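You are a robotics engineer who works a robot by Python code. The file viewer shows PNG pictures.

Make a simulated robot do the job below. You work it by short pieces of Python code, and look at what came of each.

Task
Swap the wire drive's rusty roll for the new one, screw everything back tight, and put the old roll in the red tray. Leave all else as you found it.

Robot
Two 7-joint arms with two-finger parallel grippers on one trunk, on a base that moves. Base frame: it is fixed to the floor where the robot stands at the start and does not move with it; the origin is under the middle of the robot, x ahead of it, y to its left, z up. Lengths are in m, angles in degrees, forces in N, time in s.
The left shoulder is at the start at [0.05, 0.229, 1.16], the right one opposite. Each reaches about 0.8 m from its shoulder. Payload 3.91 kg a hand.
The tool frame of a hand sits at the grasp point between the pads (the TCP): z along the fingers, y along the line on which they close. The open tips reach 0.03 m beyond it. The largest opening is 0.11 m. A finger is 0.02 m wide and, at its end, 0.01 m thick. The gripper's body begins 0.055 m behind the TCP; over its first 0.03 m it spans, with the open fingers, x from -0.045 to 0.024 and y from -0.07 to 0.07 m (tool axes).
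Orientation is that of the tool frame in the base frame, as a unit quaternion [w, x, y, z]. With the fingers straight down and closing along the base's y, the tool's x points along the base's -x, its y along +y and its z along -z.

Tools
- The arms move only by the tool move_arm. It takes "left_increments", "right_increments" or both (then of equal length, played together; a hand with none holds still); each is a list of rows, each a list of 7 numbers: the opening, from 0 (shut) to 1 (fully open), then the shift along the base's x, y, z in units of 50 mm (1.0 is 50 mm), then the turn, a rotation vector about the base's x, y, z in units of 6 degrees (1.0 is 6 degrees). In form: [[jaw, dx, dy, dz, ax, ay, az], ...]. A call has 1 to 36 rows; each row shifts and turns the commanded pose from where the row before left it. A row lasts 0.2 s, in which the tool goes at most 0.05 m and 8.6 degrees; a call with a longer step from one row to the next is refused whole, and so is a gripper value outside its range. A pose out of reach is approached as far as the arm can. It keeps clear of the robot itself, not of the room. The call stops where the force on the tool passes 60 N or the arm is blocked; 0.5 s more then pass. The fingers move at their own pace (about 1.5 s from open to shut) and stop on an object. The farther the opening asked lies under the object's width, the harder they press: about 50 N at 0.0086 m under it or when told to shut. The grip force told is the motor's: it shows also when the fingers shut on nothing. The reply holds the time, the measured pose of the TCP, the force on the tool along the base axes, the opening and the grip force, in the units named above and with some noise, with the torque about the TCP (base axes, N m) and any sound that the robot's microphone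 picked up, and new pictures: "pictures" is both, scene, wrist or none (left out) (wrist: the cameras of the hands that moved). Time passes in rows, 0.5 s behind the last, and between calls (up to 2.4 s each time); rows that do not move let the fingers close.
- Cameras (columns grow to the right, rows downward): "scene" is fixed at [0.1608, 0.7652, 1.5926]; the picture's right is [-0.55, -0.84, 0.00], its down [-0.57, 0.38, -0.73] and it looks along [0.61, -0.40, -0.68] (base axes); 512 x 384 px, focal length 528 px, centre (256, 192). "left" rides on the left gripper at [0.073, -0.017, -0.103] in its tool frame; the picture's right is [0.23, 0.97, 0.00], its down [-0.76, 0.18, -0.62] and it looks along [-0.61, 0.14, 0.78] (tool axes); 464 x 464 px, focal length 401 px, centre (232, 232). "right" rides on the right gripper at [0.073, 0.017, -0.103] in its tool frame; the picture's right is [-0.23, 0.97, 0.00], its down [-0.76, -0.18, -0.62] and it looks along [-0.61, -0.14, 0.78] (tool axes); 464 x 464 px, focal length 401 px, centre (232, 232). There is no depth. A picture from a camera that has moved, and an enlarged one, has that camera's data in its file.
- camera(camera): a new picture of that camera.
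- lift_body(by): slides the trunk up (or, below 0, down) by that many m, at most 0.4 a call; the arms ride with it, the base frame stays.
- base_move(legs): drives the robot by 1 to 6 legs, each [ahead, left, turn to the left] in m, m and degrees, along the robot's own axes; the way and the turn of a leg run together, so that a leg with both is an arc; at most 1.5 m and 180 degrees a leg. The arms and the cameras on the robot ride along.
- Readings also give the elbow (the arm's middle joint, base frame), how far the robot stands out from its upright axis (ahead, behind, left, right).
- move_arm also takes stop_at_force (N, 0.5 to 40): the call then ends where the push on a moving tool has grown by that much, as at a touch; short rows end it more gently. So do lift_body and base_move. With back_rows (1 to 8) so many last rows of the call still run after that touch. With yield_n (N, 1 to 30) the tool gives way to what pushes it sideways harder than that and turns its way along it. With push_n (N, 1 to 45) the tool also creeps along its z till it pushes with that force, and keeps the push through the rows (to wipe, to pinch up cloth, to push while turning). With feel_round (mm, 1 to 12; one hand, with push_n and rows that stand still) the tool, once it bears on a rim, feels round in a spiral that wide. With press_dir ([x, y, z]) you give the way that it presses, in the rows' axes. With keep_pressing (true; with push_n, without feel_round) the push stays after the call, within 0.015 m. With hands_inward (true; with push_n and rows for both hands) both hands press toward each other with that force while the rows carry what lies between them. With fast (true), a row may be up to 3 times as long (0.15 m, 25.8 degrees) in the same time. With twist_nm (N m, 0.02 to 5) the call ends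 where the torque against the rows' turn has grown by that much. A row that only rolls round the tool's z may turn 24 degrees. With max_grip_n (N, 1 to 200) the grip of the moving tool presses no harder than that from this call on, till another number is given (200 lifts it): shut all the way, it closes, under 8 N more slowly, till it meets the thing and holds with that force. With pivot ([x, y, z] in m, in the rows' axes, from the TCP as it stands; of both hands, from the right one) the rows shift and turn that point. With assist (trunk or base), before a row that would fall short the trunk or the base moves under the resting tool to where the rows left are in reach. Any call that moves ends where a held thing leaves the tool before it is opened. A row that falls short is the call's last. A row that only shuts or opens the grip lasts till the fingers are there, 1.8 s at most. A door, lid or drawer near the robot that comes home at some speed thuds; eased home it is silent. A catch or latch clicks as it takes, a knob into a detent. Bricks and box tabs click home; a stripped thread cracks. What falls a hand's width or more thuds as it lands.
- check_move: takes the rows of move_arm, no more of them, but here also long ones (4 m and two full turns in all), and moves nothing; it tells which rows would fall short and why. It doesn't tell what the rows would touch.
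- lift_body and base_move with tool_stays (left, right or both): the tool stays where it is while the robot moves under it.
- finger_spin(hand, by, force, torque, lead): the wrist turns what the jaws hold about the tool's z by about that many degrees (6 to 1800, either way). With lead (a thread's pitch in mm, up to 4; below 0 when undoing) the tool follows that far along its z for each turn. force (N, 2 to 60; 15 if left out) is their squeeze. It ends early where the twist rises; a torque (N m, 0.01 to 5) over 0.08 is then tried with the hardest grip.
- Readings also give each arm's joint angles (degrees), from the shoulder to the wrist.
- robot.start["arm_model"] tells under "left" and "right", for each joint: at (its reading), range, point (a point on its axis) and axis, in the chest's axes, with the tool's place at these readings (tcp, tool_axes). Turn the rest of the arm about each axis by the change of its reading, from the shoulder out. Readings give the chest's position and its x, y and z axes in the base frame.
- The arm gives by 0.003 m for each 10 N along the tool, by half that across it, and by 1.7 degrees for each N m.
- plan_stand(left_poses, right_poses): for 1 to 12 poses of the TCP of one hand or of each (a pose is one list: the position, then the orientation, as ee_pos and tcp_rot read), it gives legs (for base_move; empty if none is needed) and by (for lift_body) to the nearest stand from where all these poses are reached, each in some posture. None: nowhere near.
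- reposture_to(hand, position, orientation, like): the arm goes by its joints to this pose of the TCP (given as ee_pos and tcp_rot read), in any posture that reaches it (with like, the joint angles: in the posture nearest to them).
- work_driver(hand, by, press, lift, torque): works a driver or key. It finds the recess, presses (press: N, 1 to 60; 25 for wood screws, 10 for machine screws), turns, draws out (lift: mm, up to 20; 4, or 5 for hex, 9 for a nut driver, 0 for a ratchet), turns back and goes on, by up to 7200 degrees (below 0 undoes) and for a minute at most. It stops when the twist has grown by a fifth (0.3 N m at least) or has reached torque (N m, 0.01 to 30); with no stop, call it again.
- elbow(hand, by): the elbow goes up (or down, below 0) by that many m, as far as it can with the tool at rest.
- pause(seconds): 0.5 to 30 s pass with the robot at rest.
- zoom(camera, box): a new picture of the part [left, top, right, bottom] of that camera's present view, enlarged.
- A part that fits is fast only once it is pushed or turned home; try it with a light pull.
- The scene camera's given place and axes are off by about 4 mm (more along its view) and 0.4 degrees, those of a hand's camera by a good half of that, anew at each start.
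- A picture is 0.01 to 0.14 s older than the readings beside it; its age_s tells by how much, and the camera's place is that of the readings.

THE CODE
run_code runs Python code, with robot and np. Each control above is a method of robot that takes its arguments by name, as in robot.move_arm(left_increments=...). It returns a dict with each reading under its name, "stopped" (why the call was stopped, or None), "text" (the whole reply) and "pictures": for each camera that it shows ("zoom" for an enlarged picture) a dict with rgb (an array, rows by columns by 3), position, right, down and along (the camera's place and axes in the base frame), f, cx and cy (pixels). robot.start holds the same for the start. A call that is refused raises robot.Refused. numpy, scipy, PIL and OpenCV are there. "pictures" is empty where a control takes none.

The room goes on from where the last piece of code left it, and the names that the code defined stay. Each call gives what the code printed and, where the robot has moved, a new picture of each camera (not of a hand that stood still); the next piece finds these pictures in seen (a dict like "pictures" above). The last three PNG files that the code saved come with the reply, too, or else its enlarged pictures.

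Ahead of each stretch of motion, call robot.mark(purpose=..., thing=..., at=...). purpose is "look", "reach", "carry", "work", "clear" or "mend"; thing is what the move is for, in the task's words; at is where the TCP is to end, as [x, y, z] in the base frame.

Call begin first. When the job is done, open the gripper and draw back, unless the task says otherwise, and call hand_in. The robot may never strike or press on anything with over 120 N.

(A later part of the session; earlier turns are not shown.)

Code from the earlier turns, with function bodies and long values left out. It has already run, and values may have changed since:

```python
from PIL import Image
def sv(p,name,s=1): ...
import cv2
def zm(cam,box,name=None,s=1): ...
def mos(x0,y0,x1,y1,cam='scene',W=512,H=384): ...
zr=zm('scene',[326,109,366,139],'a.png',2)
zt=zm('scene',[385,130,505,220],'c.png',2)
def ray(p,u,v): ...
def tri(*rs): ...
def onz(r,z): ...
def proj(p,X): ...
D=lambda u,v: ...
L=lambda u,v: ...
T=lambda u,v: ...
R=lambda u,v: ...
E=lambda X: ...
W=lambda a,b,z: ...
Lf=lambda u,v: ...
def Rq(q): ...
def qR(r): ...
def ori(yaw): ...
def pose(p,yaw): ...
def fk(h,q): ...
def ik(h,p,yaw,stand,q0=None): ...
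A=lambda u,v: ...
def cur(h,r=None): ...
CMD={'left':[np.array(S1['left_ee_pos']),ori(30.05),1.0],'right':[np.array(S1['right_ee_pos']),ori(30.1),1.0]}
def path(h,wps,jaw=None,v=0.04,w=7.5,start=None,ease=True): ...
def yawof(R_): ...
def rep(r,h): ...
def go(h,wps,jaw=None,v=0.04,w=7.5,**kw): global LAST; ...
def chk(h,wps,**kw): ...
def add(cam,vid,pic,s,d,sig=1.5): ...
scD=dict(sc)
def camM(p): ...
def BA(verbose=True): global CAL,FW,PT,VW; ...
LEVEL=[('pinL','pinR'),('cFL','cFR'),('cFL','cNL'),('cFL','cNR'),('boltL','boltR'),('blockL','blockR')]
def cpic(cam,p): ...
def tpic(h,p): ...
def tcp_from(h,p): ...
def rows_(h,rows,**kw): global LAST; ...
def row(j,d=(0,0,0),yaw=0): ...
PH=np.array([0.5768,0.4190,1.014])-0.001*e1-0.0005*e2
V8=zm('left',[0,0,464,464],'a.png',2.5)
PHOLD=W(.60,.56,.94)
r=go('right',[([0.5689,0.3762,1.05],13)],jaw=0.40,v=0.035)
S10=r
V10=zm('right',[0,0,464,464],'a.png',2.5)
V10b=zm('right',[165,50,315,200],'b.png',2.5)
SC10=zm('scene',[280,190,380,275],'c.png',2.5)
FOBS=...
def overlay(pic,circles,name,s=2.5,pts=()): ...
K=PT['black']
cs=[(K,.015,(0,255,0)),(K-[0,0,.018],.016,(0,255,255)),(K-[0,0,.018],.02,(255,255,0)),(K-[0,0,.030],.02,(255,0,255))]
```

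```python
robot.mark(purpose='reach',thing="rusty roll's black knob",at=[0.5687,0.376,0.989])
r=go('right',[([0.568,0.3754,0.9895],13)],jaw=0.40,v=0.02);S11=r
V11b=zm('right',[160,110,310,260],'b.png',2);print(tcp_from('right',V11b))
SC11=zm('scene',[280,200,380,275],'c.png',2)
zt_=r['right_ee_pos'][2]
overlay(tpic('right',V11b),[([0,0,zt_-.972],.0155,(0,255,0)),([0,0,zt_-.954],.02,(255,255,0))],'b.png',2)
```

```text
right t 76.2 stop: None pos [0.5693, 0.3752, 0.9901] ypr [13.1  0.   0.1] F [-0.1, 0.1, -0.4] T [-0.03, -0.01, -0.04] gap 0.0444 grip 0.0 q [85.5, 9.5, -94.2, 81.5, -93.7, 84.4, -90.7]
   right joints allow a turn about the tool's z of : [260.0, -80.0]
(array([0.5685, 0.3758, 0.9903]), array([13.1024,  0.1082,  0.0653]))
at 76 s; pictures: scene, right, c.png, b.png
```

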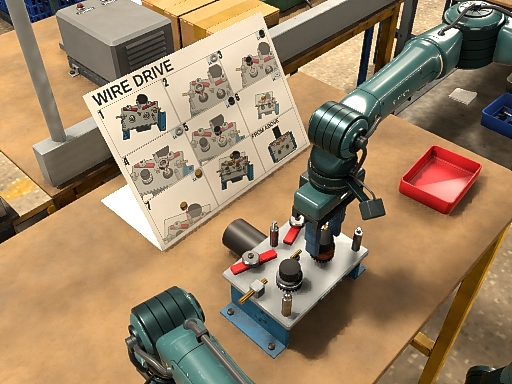

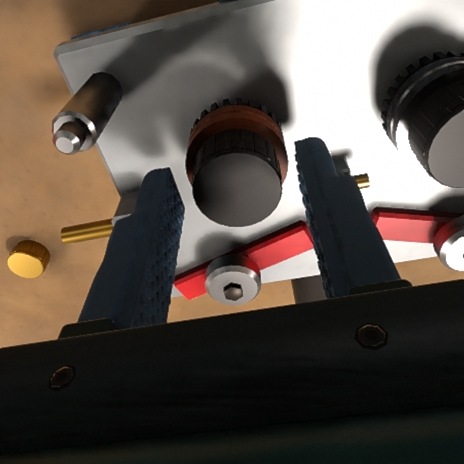

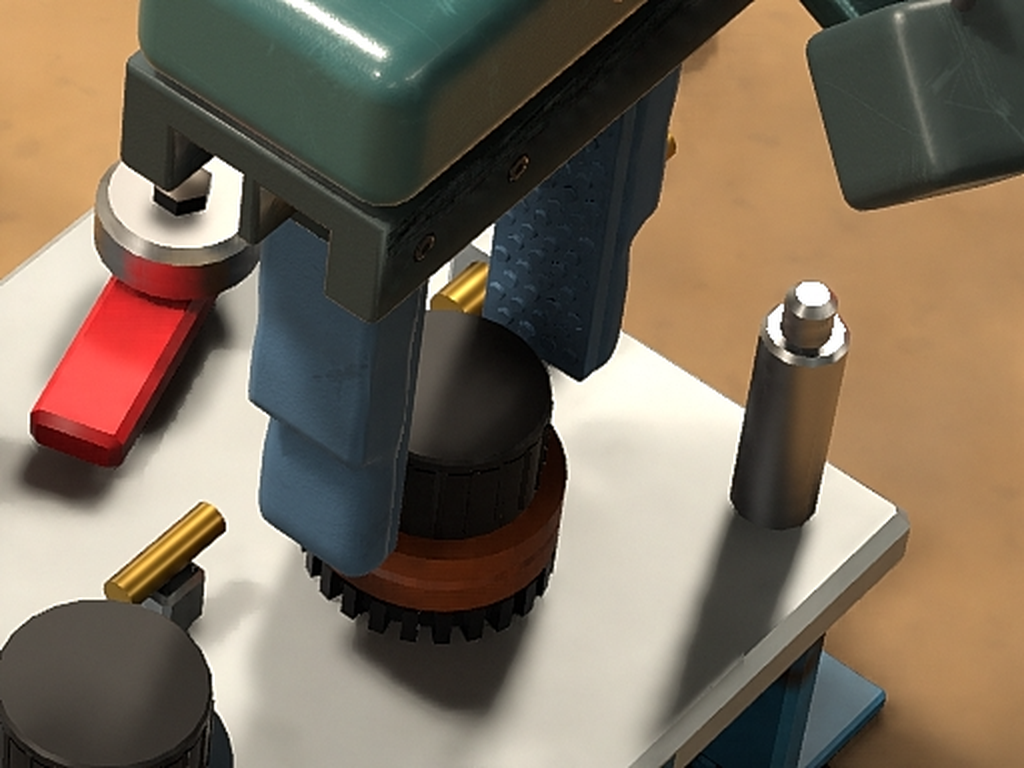

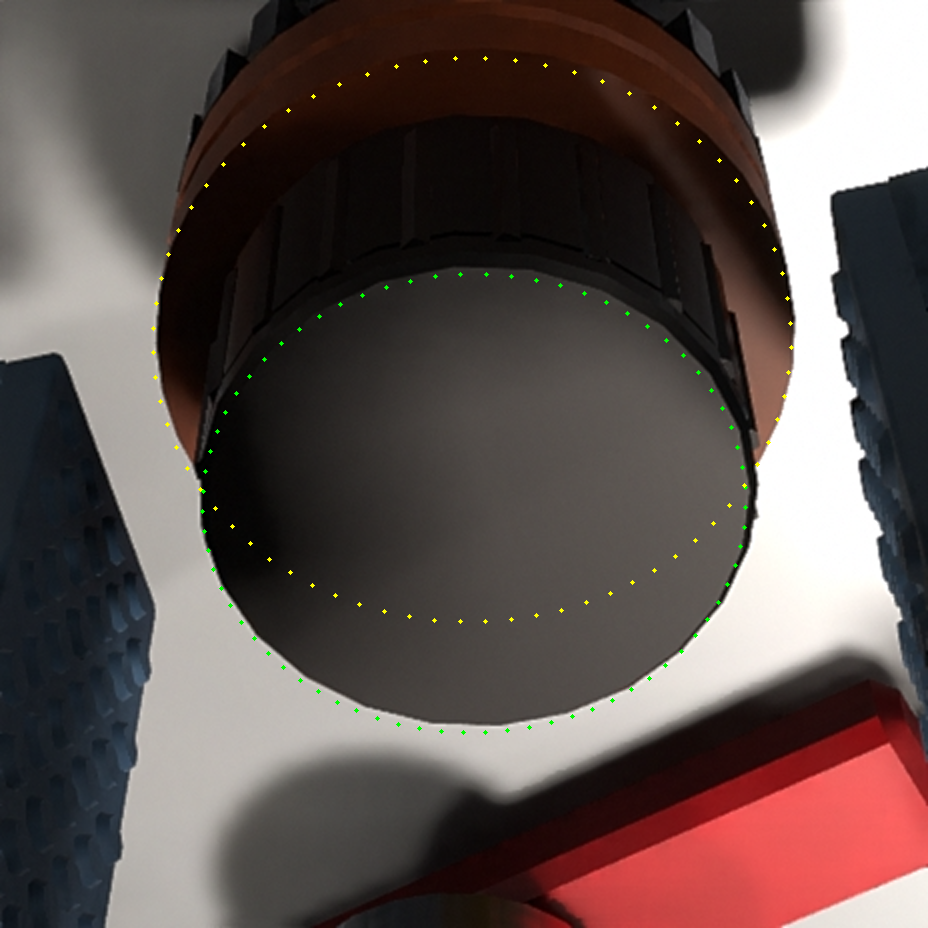

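```python
robot.mark(purpose='work',thing="rusty roll's black knob",at=[0.5687,0.376,0.998])
r=rows_('right',[row(0)],max_grip_n=45)
r=rows_('right',[row(0,yaw=3),row(0),row(0)]);S12=r
r=robot.finger_spin(hand='right',by=-1800,force=25,torque=0.5,lead=-1.25);LAST=r;S13=r
rep(r,'right')
K1=zm('right',[160,110,310,260],'b.png',2);print(tcp_from('right',K1))
zm('scene',[280,200,380,275],'c.png',2)
```

```text
right t 76.9 stop: None pos [0.5695, 0.3756, 0.99] ypr [13.1  0.   0.2] F [-0.1, 0.7, 0.3] T [0.02, -0.03, 0.0] gap 0.0299 grip 49.7 q [85.5, 9.4, -94.2, 81.4, -93.7, 84.3, -90.8]
   left_mean force : [-0.05, 0.28, -1.45]
   right_mean force : [-0.16, 0.24, 0.08]
   right joints allow a turn about the tool's z of : [260.0, -80.0]
right t 77.6 stop: None pos [0.5695, 0.3756, 0.99] ypr [15.7  0.   0.1] F [-2.8, 1.5, 0.1] T [-0.01, 0.02, -0.12] gap 0.0299 grip 50.2 q [85.5, 9.5, -94.3, 81.4, -93.6, 84.2, -93.4]
   left_mean force : [-0.06, -0.1, -1.48]
   right_mean force : [-1.41, 0.7, 0.16]
   right joints allow a turn about the tool's z of : [280.0, -70.0]
right t 121.2 stop: it has come off its thread and is still held pos [0.5683, 0.3767, 0.9986] ypr [65.8  0.2  1. ] F [-0.2, 1.1, -1.3] T [-0.02, 0.0, 0.01] gap 0.0304 grip 24.0 q [86.4, 10.0, -93.8, 82.3, -93.0, 84.2, -143.3]
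   fingers rolled : -1130.0
   strokes : 7
(array([0.5688, 0.3761, 1.0004]), array([65.8615,  0.1245,  0.8292]))
at 121 s; pictures: scene, right, b.png, c.png
```

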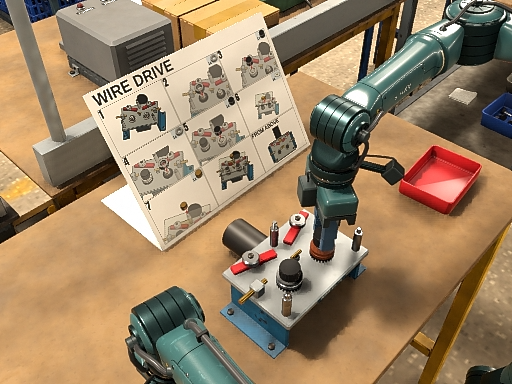

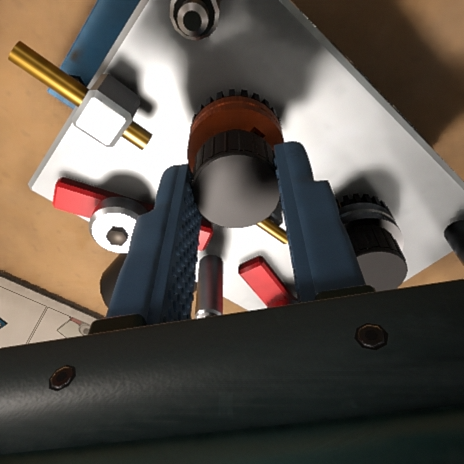

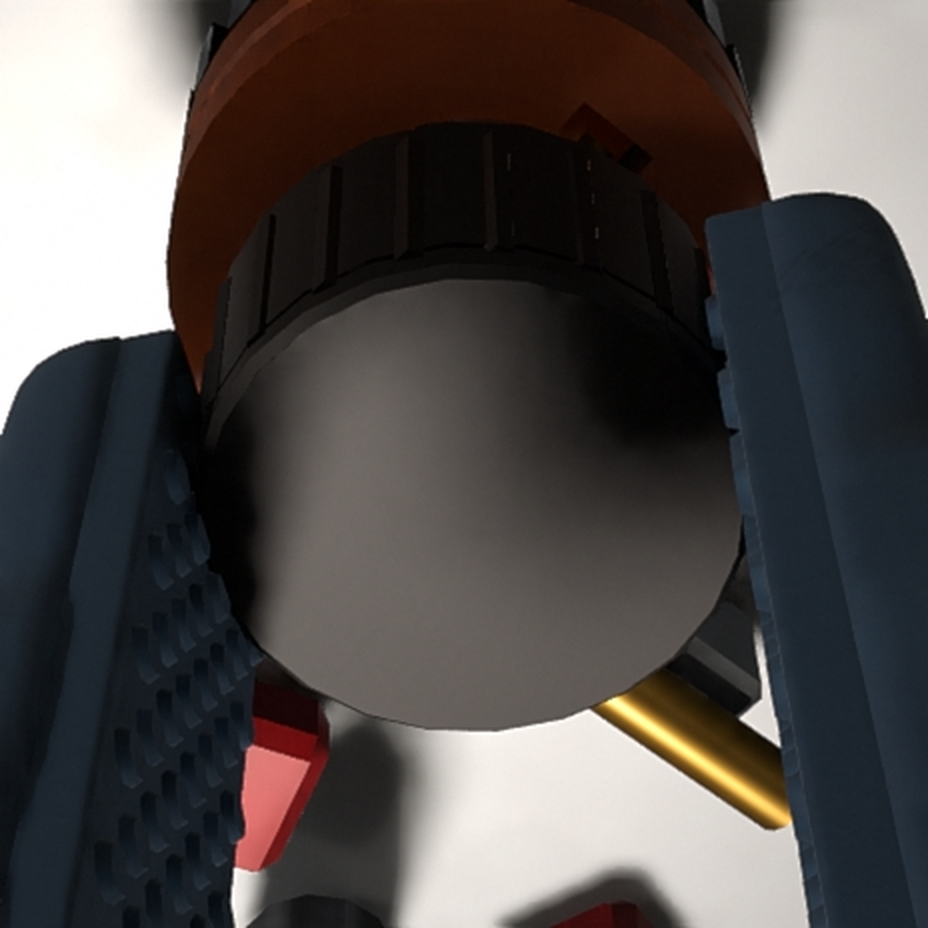

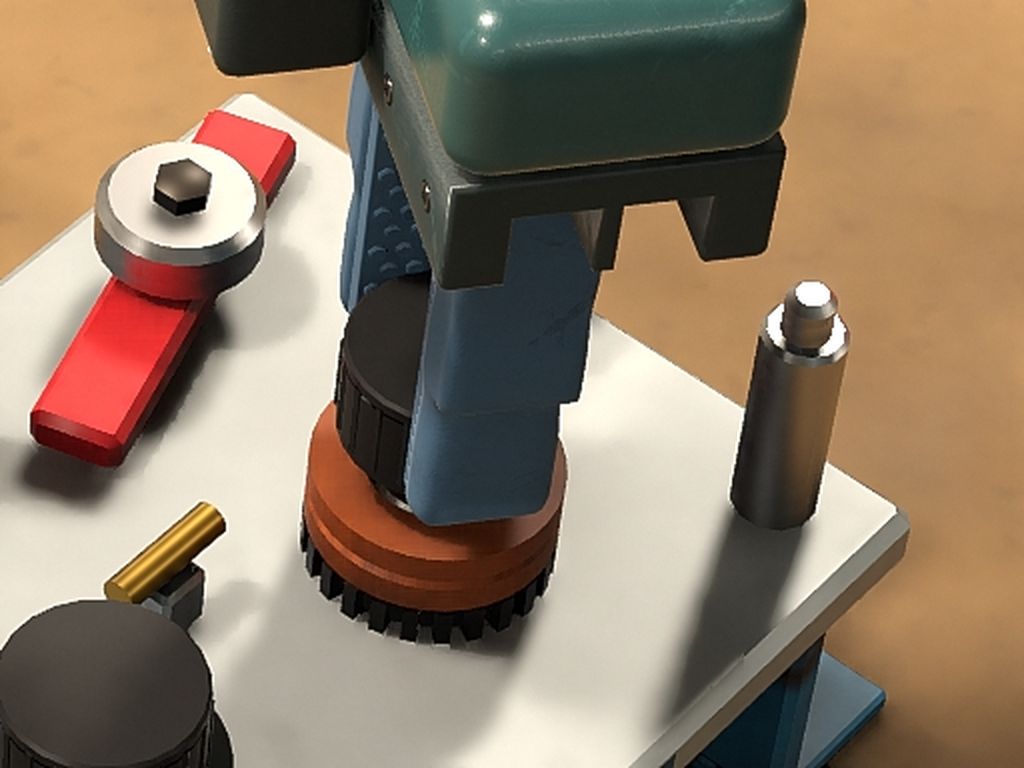

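```python
CMD['right']=[*cur('right',r),0]
robot.mark(purpose='carry',thing="rusty roll's black knob",at=list(W(.63,.06,.896)))
p0,R0=cur('right',r)
r=go('right',[(p0+[0,0,.025],None),(W(.636,.215,1.045),58),(W(.63,.11,1.035),24),(W(.63,.065,.99),13),(W(.63,.06,.95),13),(W(.63,.06,.91),13)],jaw=0,v=0.03,max_grip_n=25)
r=go('right',[(W(.63,.06,.89),13)],jaw=0,v=0.0025,stop_at_force=3)
K2=zm('right',[160,110,310,260],'a.png',2);PK_set=(tcp_from('right',K2),cur('right')[0]);print(PK_set)
SC14=zm('scene',[298,226,346,266],'b.png',2.5)
```

```text
right t 124.2 stop: None pos [0.6017, 0.1969, 0.9098] ypr [13.4  0.   0.1] F [-0.2, 0.2, -0.5] T [-0.02, -0.02, 0.03] gap 0.0304 grip 24.0 q [77.7, 41.1, -100.6, 108.4, -105.1, 75.3, -93.3]
   right joints allow a turn about the tool's z of : [270.0, -80.0]
right t 126.6 stop: stopped in row 10 (right hand): the force on the tool changed by as much as was asked; the commanded pose now lies on the row's line, as far along as the tool got pos [0.6016, 0.1948, 0.8962] ypr [13.4  0.   0.1] F [-0.4, 0.6, 0.2] T [-0.02, 0.01, -0.02] gap 0.0304 grip 23.9 q [76.2, 40.7, -101.3, 107.4, -106.6, 74.1, -93.3]
   right joints allow a turn about the tool's z of : [290.0, -80.0]
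   stopped in row 10 (right hand) : the force on the tool changed by as much as was asked; the commanded pose now lies on the row's line, as far along as the tool got
((array([0.6011, 0.1955, 0.8959]), array([13.4492,  0.0044,  0.0685])), array([0.6016, 0.1948, 0.8962]))
at 127 s; pictures: scene, right, a.png, b.png
```

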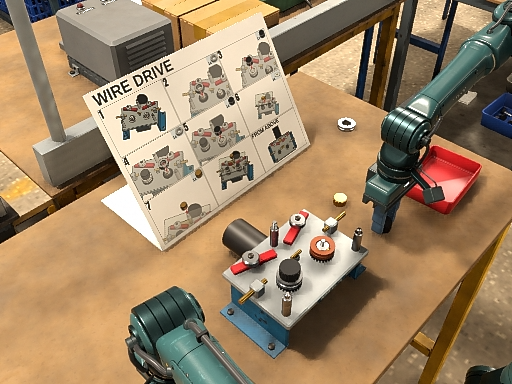

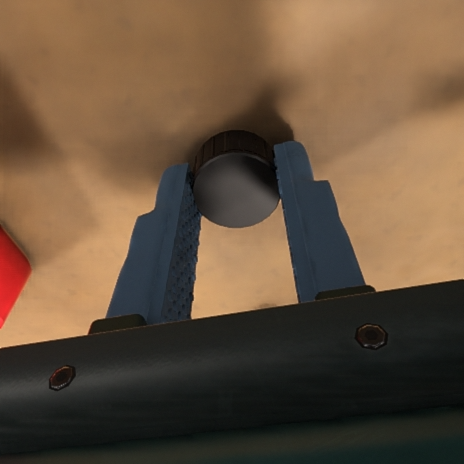

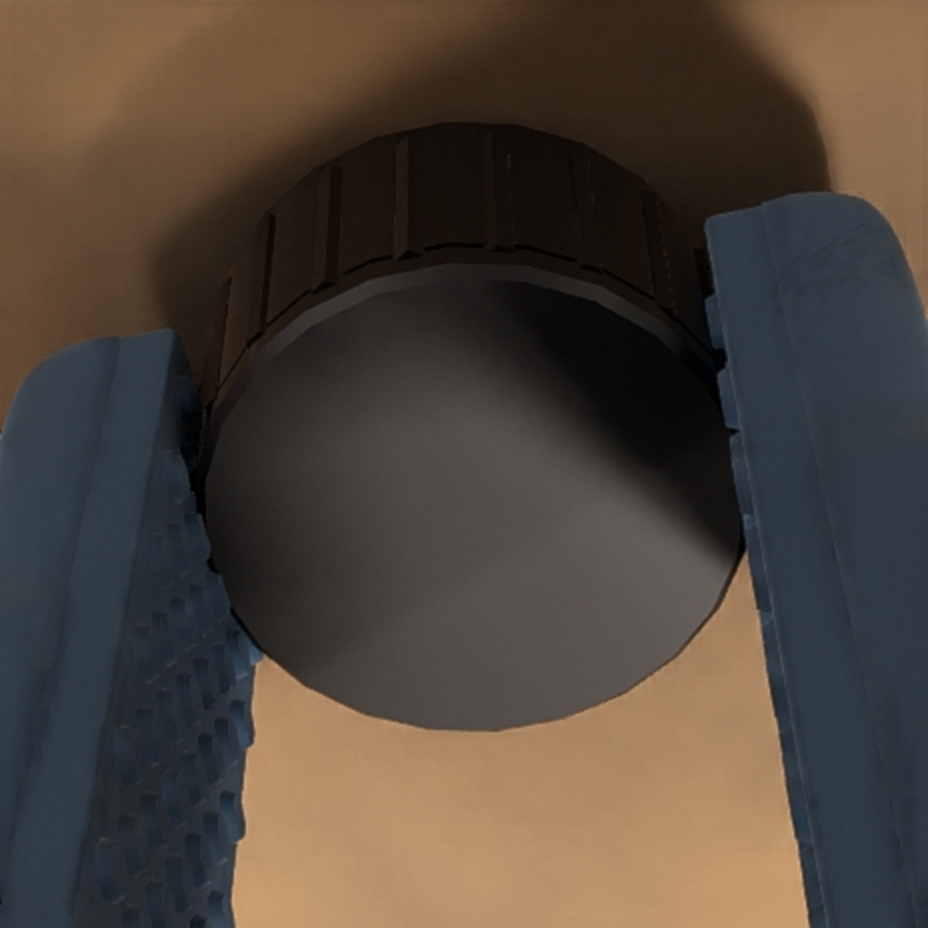

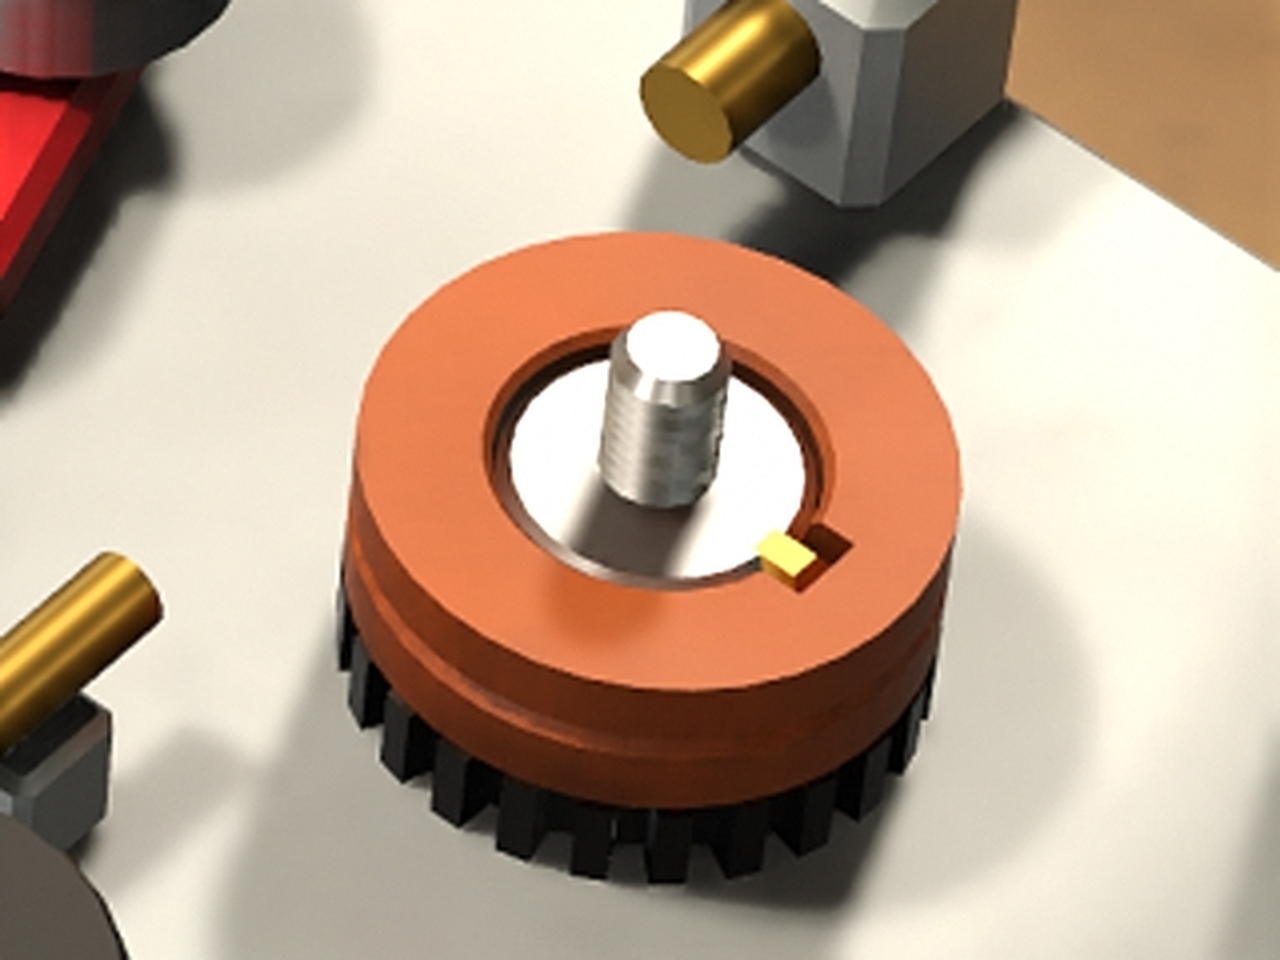

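```python
robot.mark(purpose='clear',thing="rusty roll's black knob",at=list(W(.63,.06,.95)))
r=rows_('right',[row(0.47)])
K3=zm('right',[160,110,310,260])
robot.mark(purpose='reach',thing="rusty roll",at=[0.5688,0.3758,0.975])
r=go('right',[(W(.63,.06,.96),13),(W(.632,.085,1.015),13),(W(.635,.13,1.04),13),(W(.637,.225,1.04),13),([0.5683,0.3753,1.022],13)],jaw=0.47,v=0.035);S15=r
V15=zm('right',[160,70,310,220],'a.png',2.5);print(tcp_from('right',V15))
c14=cpic('scene',SC14)
for n,a in [('roll c',(658,458)),('kw1',(853,543)),('kw2',(800,591)),('key',(786,557))]: print(n,E(onz(ray(c14,a[0]/2.5,a[1]/2.5),.954)))
czt=cpic('scene',zt)
for a in [(565,622),(145,415),(415,130),(822,298)]: print('tray',E(onz(ray(czt,a[0]/2,a[1]/2),.90)))
czr=cpic('scene',zr)
for a in [(531,356),(306,345),(755,370),(455,270),(514,262)]: print('new',onz(ray(czr,a[0]/2,a[1]/2),.872))
```

```text
right t 127.4 stop: None pos [0.6017, 0.1949, 0.8961] ypr [13.4  0.   0.1] F [0.1, 0.1, -1.0] T [0.0, -0.02, 0.02] gap 0.0521 grip 0.1 q [76.2, 40.7, -101.3, 107.4, -106.6, 74.1, -93.3]
   left_mean force : [0.25, -0.04, -1.74]
   right_mean force : [-0.26, 0.03, 0.1]
   right joints allow a turn about the tool's z of : [290.0, -80.0]
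right t 129.8 stop: None pos [0.569, 0.376, 1.0211] ypr [13.  0. -0.] F [-0.2, -0.4, 0.0] T [0.01, 0.01, 0.0] gap 0.0521 grip 0.1 q [87.6, 9.4, -91.3, 82.0, -92.1, 88.1, -90.3]
   right joints allow a turn about the tool's z of : [260.0, -80.0]
(array([0.569 , 0.3771, 1.0203]), array([12.9832,  0.0984,  0.0236]))
roll c [0.6381 0.2407 0.954 ]
kw1 [0.6242 0.2376 0.954 ]
kw2 [0.6241 0.2433 0.954 ]
key [0.6266 0.2416 0.954 ]
tray [ 0.5551 -0.048   0.9   ]
tray [ 0.6589 -0.043   0.9   ]
tray [ 0.6683 -0.1806  0.9   ]
tray [ 0.5655 -0.1901  0.9   ]
new [0.8821 0.0445 0.872 ]
new [0.8946 0.0604 0.872 ]
new [0.8693 0.029  0.872 ]
new [0.896  0.0415 0.872 ]
new [0.894  0.0362 0.872 ]
at 130 s; pictures: scene, right, a.png
```

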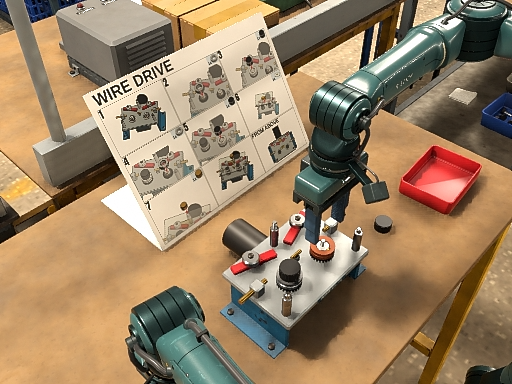

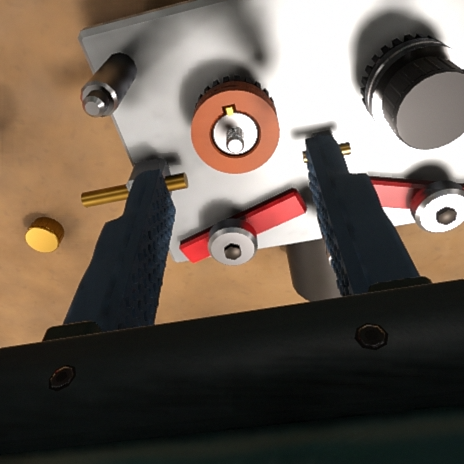

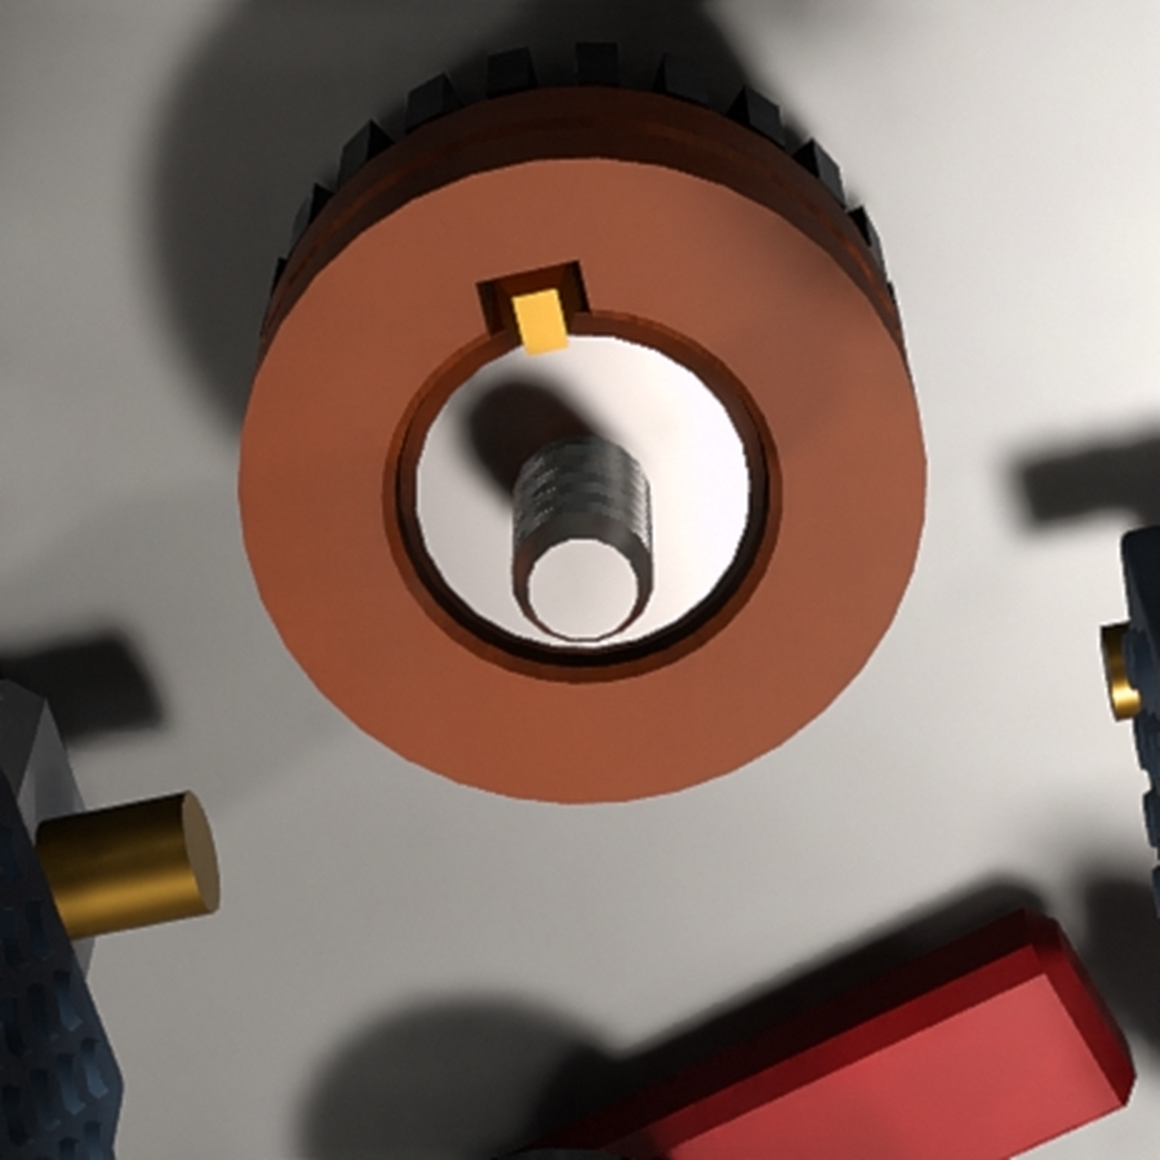

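```python
tp=tpic('right',V15)
for n,a in [('c',(582,487)),('kw1',(476,283)),('kw2',(579,261)),('key',(535,293))]: print(n,onz(ray(tp,a[0]/2.5,a[1]/2.5),1.0208-.954))
r=go('right',[([0.568,0.3753,0.9745],13)],jaw=0.47,v=0.02)
R0_=zm('right',[150,90,320,260],'a.png',2)
r=rows_('right',[row(0)],max_grip_n=30);S16=r
R1=zm('right',[150,90,320,260],'a.png',2);print(tcp_from('right',R1))
robot.mark(purpose='carry',thing="rusty roll",at=list(W(.612,-.115,.897)))
r=go('right',[([0.568,0.3753,1.005],13)],jaw=0,v=0.006,stop_at_force=10)
R2=zm('right',[150,90,320,260],'b.png',2)
zm('scene',[280,200,380,275],'c.png',2)
```

```text
c [ 0.0008 -0.0001  0.0668]
kw1 [ 0.0139 -0.0032  0.0668]
kw2 [0.0138 0.0027 0.0668]
key [ 0.0126 -0.0001  0.0668]
right t 131.0 stop: None pos [0.5666, 0.3762, 0.9734] ypr [13.  -0.1  0. ] F [-0.4, 0.4, 0.0] T [0.0, 0.01, 0.0] gap 0.0521 grip 0.0 q [83.2, 8.9, -94.3, 80.5, -95.8, 83.6, -90.6]
   right joints allow a turn about the tool's z of : [260.0, -80.0]
right t 132.0 stop: None pos [0.5684, 0.3758, 0.9725] ypr [12.9  0.1 -0.4] F [0.7, -2.6, -0.5] T [-0.04, -0.02, -0.01] gap 0.0387 grip 28.6 q [83.3, 8.8, -94.3, 80.4, -95.6, 83.9, -90.7]
   left_mean force : [-0.02, 0.03, -1.42]
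   right_mean force : [0.1, -1.65, 0.25]
   right joints allow a turn about the tool's z of : [260.0, -80.0]
(array([0.5688, 0.3753, 0.9723]), array([12.8811, -0.0314, -0.3144]))
right t 133.8 stop: None pos [0.5674, 0.3765, 1.0037] ypr [12.9 -0.  -0.1] F [-0.5, 0.8, -1.2] T [0.02, -0.02, 0.01] gap 0.0382 grip 28.8 q [86.0, 9.1, -92.3, 81.5, -93.4, 86.5, -90.3]
   right joints allow a turn about the tool's z of : [260.0, -80.0]
at 134 s; pictures: scene, right, a.png, b.png, c.png
```

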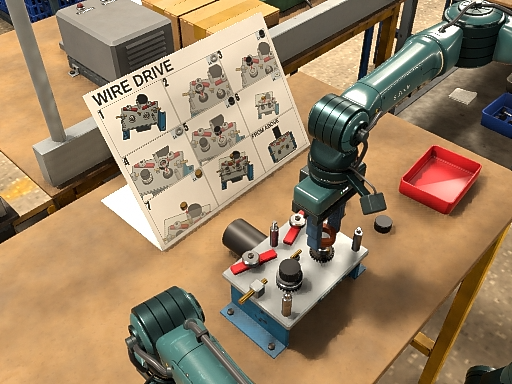

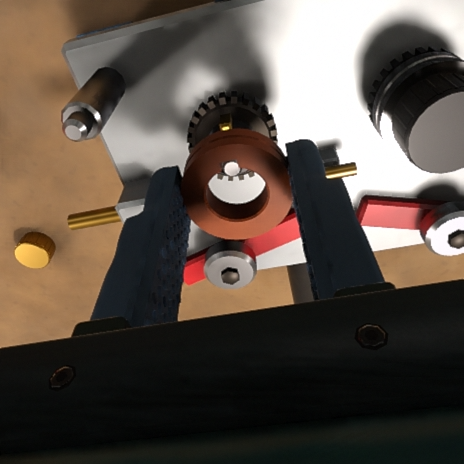

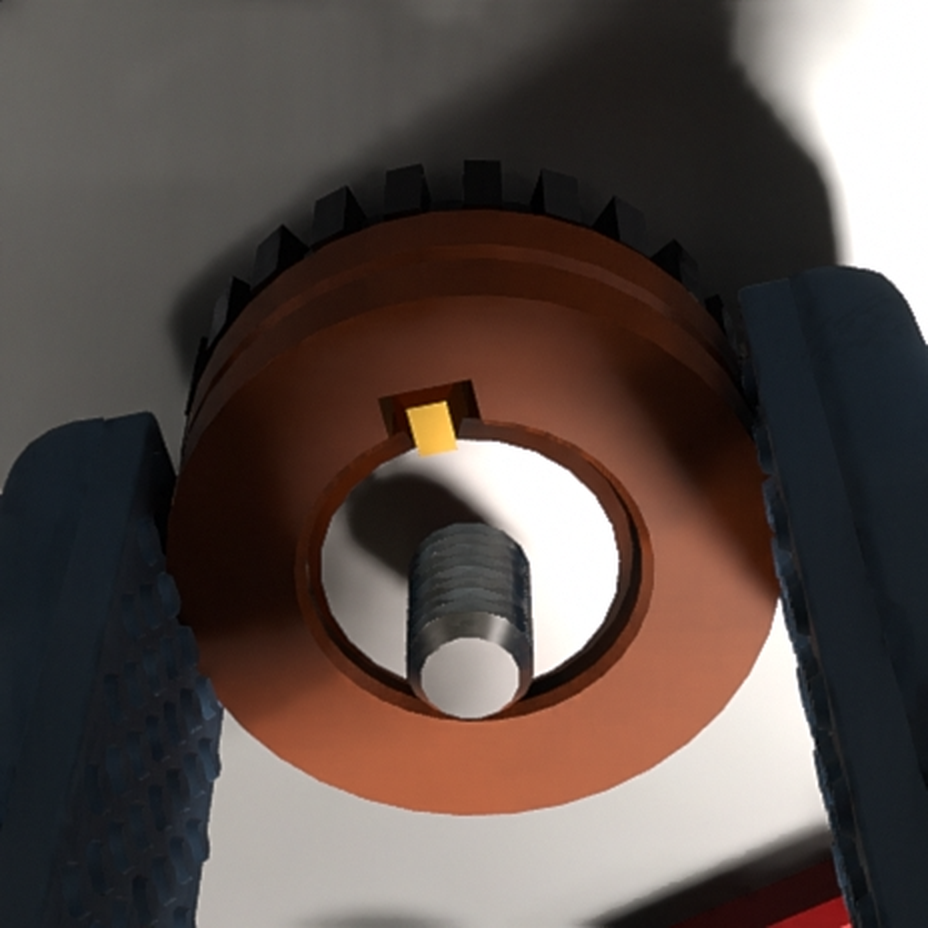

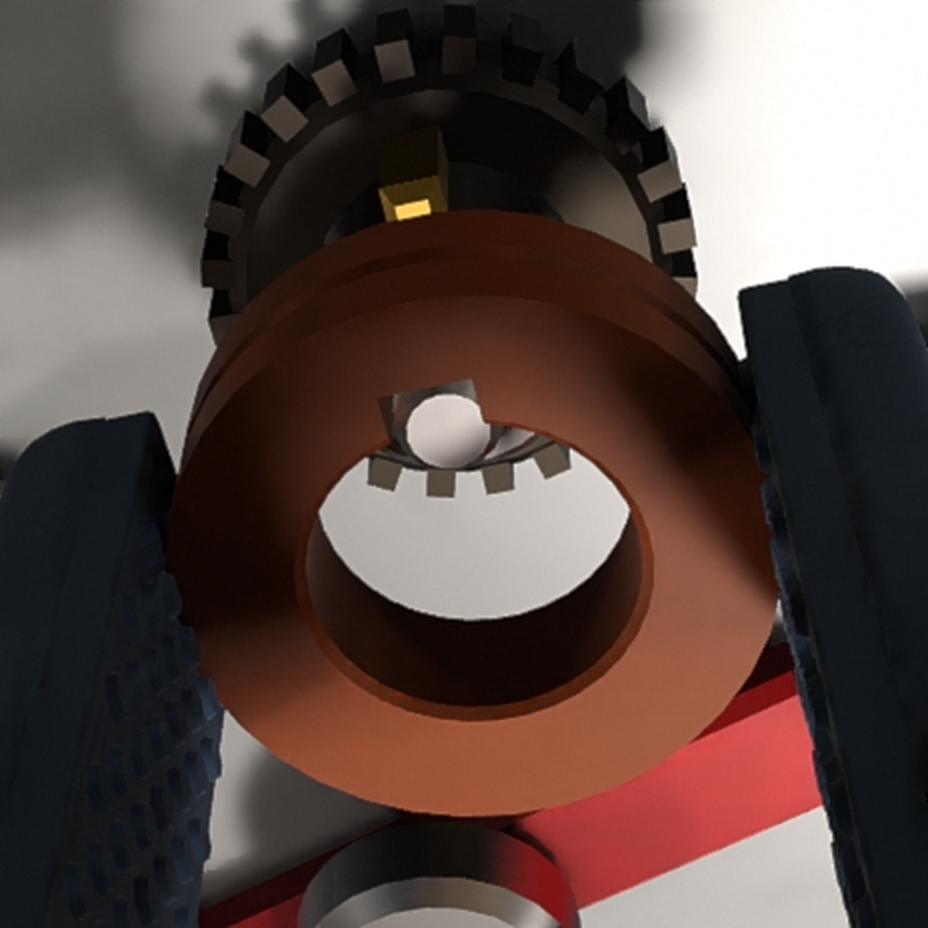

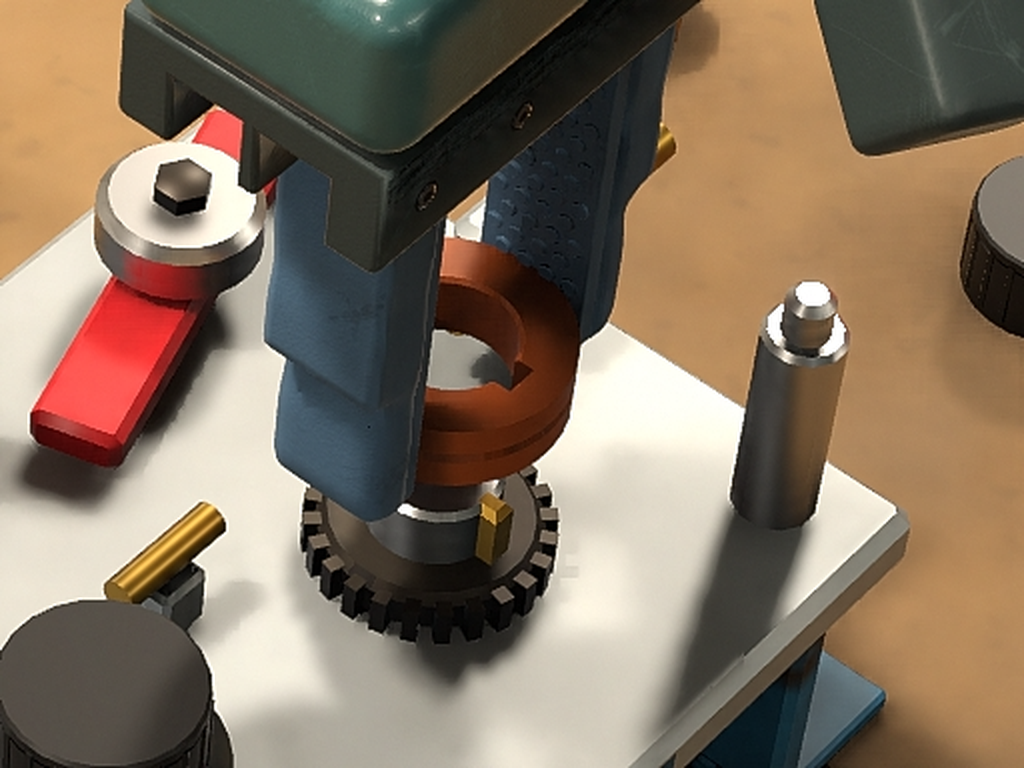

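```python
wp=[(W(.637,.235,1.025),13),(W(.635,.20,1.045),13),(W(.62,-.02,1.03),13),(W(.613,-.10,.985),13),(W(.612,-.115,.95),13),(W(.612,-.115,.91),13)]
rows,end=path('right',wp,v=0.035);c=robot.check_move(right_increments=rows)['text'];print(c)
if 'every row is in reach' in c:
    robot.mark(purpose='carry',thing="rusty roll",at=list(W(.612,-.115,.894)))
    r=go('right',wp,jaw=0,v=0.035)
    r=go('right',[(W(.612,-.115,.888),13)],jaw=0,v=0.003,stop_at_force=3)
    zm('scene',[385,130,505,220],'a.png',2)
    SChub=zm('scene',[298,226,346,266],'b.png',2.5)
```

```text
every row is in reach
right t 137.3 stop: None pos [0.6198, 0.0238, 0.9115] ypr [12.9 -0.  -0.1] F [-0.3, -0.3, -1.0] T [0.0, 0.01, 0.01] gap 0.0382 grip 28.7 q [76.4, 74.1, -103.1, 122.9, -108.1, 70.5, -110.5]
   right joints allow a turn about the tool's z of : [280.0, -60.0]
right t 139.4 stop: stopped in row 8 (right hand): the force on the tool changed by as much as was asked; the commanded pose now lies on the row's line, as far along as the tool got pos [0.6223, 0.0254, 0.8927] ypr [12.9 -0.  -0.1] F [0.3, 0.1, 0.5] T [0.0, 0.01, 0.01] gap 0.0382 grip 28.6 q [74.3, 72.6, -103.7, 120.9, -109.8, 68.3, -110.2]
   right joints allow a turn about the tool's z of : [280.0, -60.0]
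   stopped in row 8 (right hand) : the force on the tool changed by as much as was asked; the commanded pose now lies on the row's line, as far along as the tool got
at 139 s; pictures: scene, right, a.png, b.png
```

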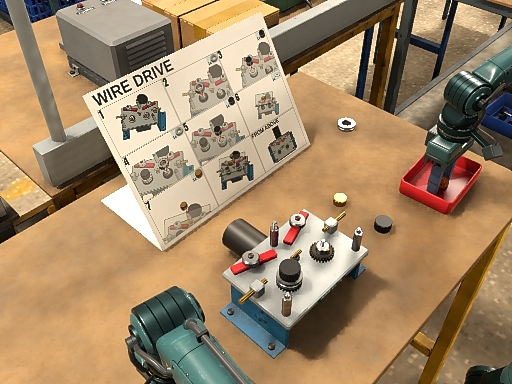

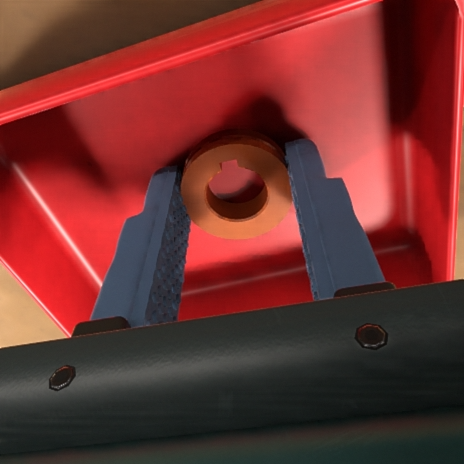

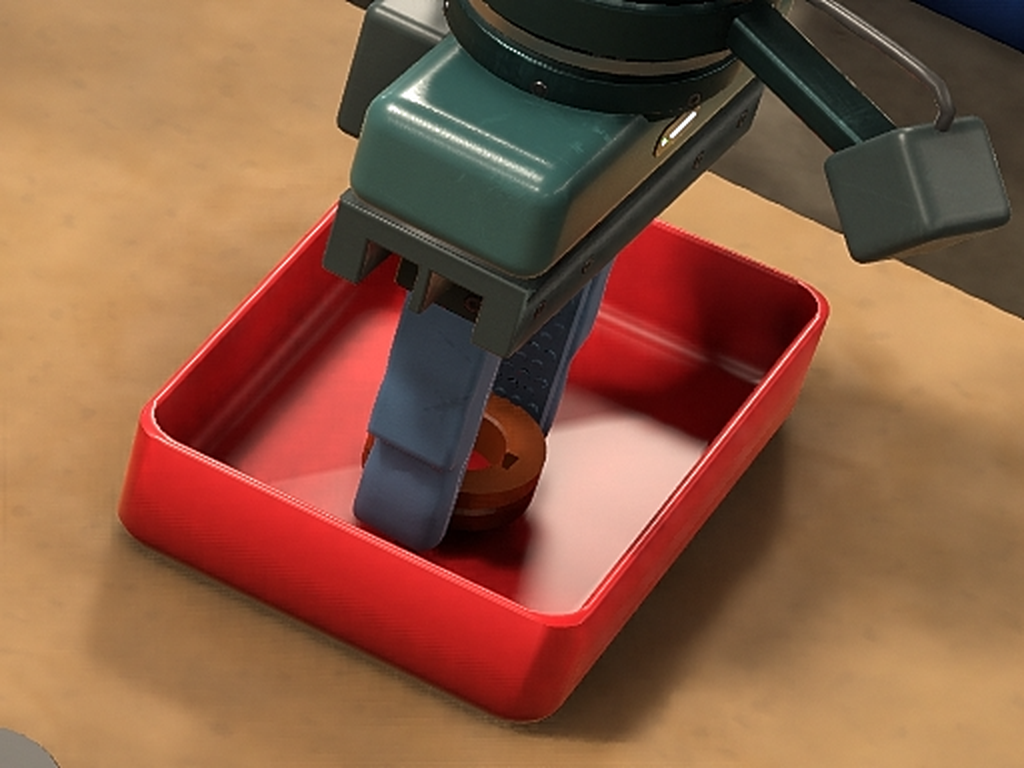

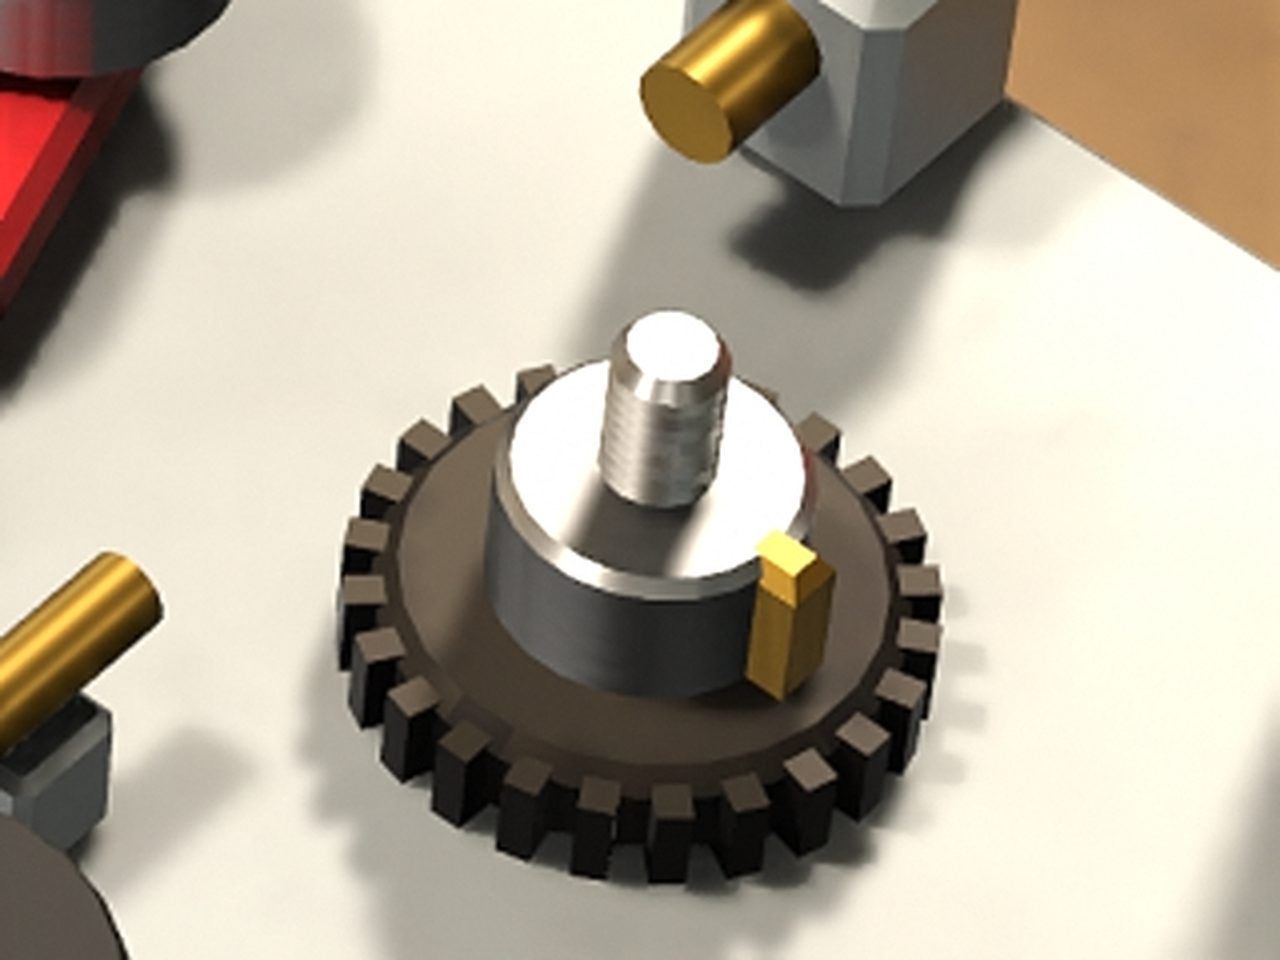

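```python
robot.mark(purpose='clear',thing="rusty roll",at=list(W(.612,-.115,.96)))
r=rows_('right',[row(0.50)])
robot.mark(purpose='reach',thing="new roll",at=[0.882,0.0445,0.893])
wp=[(W(.614,-.115,.955),13),(W(.65,-.12,.98),8),(W(.83,-.147,.975),-20),([0.882,0.0445,0.94],-23.7)]
rows,end=path('right',wp,v=0.035);c=robot.check_move(right_increments=rows)['text'];print(c)
if 'every row is in reach' in c:
    r=go('right',wp,jaw=0.5,v=0.035);S17=r
    N0=zm('right',[160,70,310,220],'a.png',2.5);print(tcp_from('right',N0))
```

```text
right t 140.0 stop: None pos [0.6224, 0.0256, 0.8927] ypr [12.9 -0.  -0.1] F [0.3, -0.2, 0.3] T [0.03, 0.01, 0.01] gap 0.0552 grip 0.1 q [74.3, 72.6, -103.7, 120.8, -109.8, 68.3, -110.2]
   left_mean force : [0.17, -0.1, -1.59]
   right_mean force : [-0.75, 0.0, 0.58]
   right joints allow a turn about the tool's z of : [280.0, -60.0]
every row is in reach
right t 142.6 stop: None pos [0.8816, 0.0438, 0.9424] ypr [-23.7   0.2  -0.3] F [0.4, 0.1, 0.0] T [-0.03, 0.0, 0.0] gap 0.0552 grip 0.1 q [81.6, 45.4, -95.1, 51.6, -88.0, 77.9, -120.0]
   right joints allow a turn about the tool's z of : [290.0, -50.0]
(array([0.8808, 0.0443, 0.9425]), array([-23.6409,   0.2407,  -0.3772]))
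at 143 s; pictures: scene, right, a.png
```

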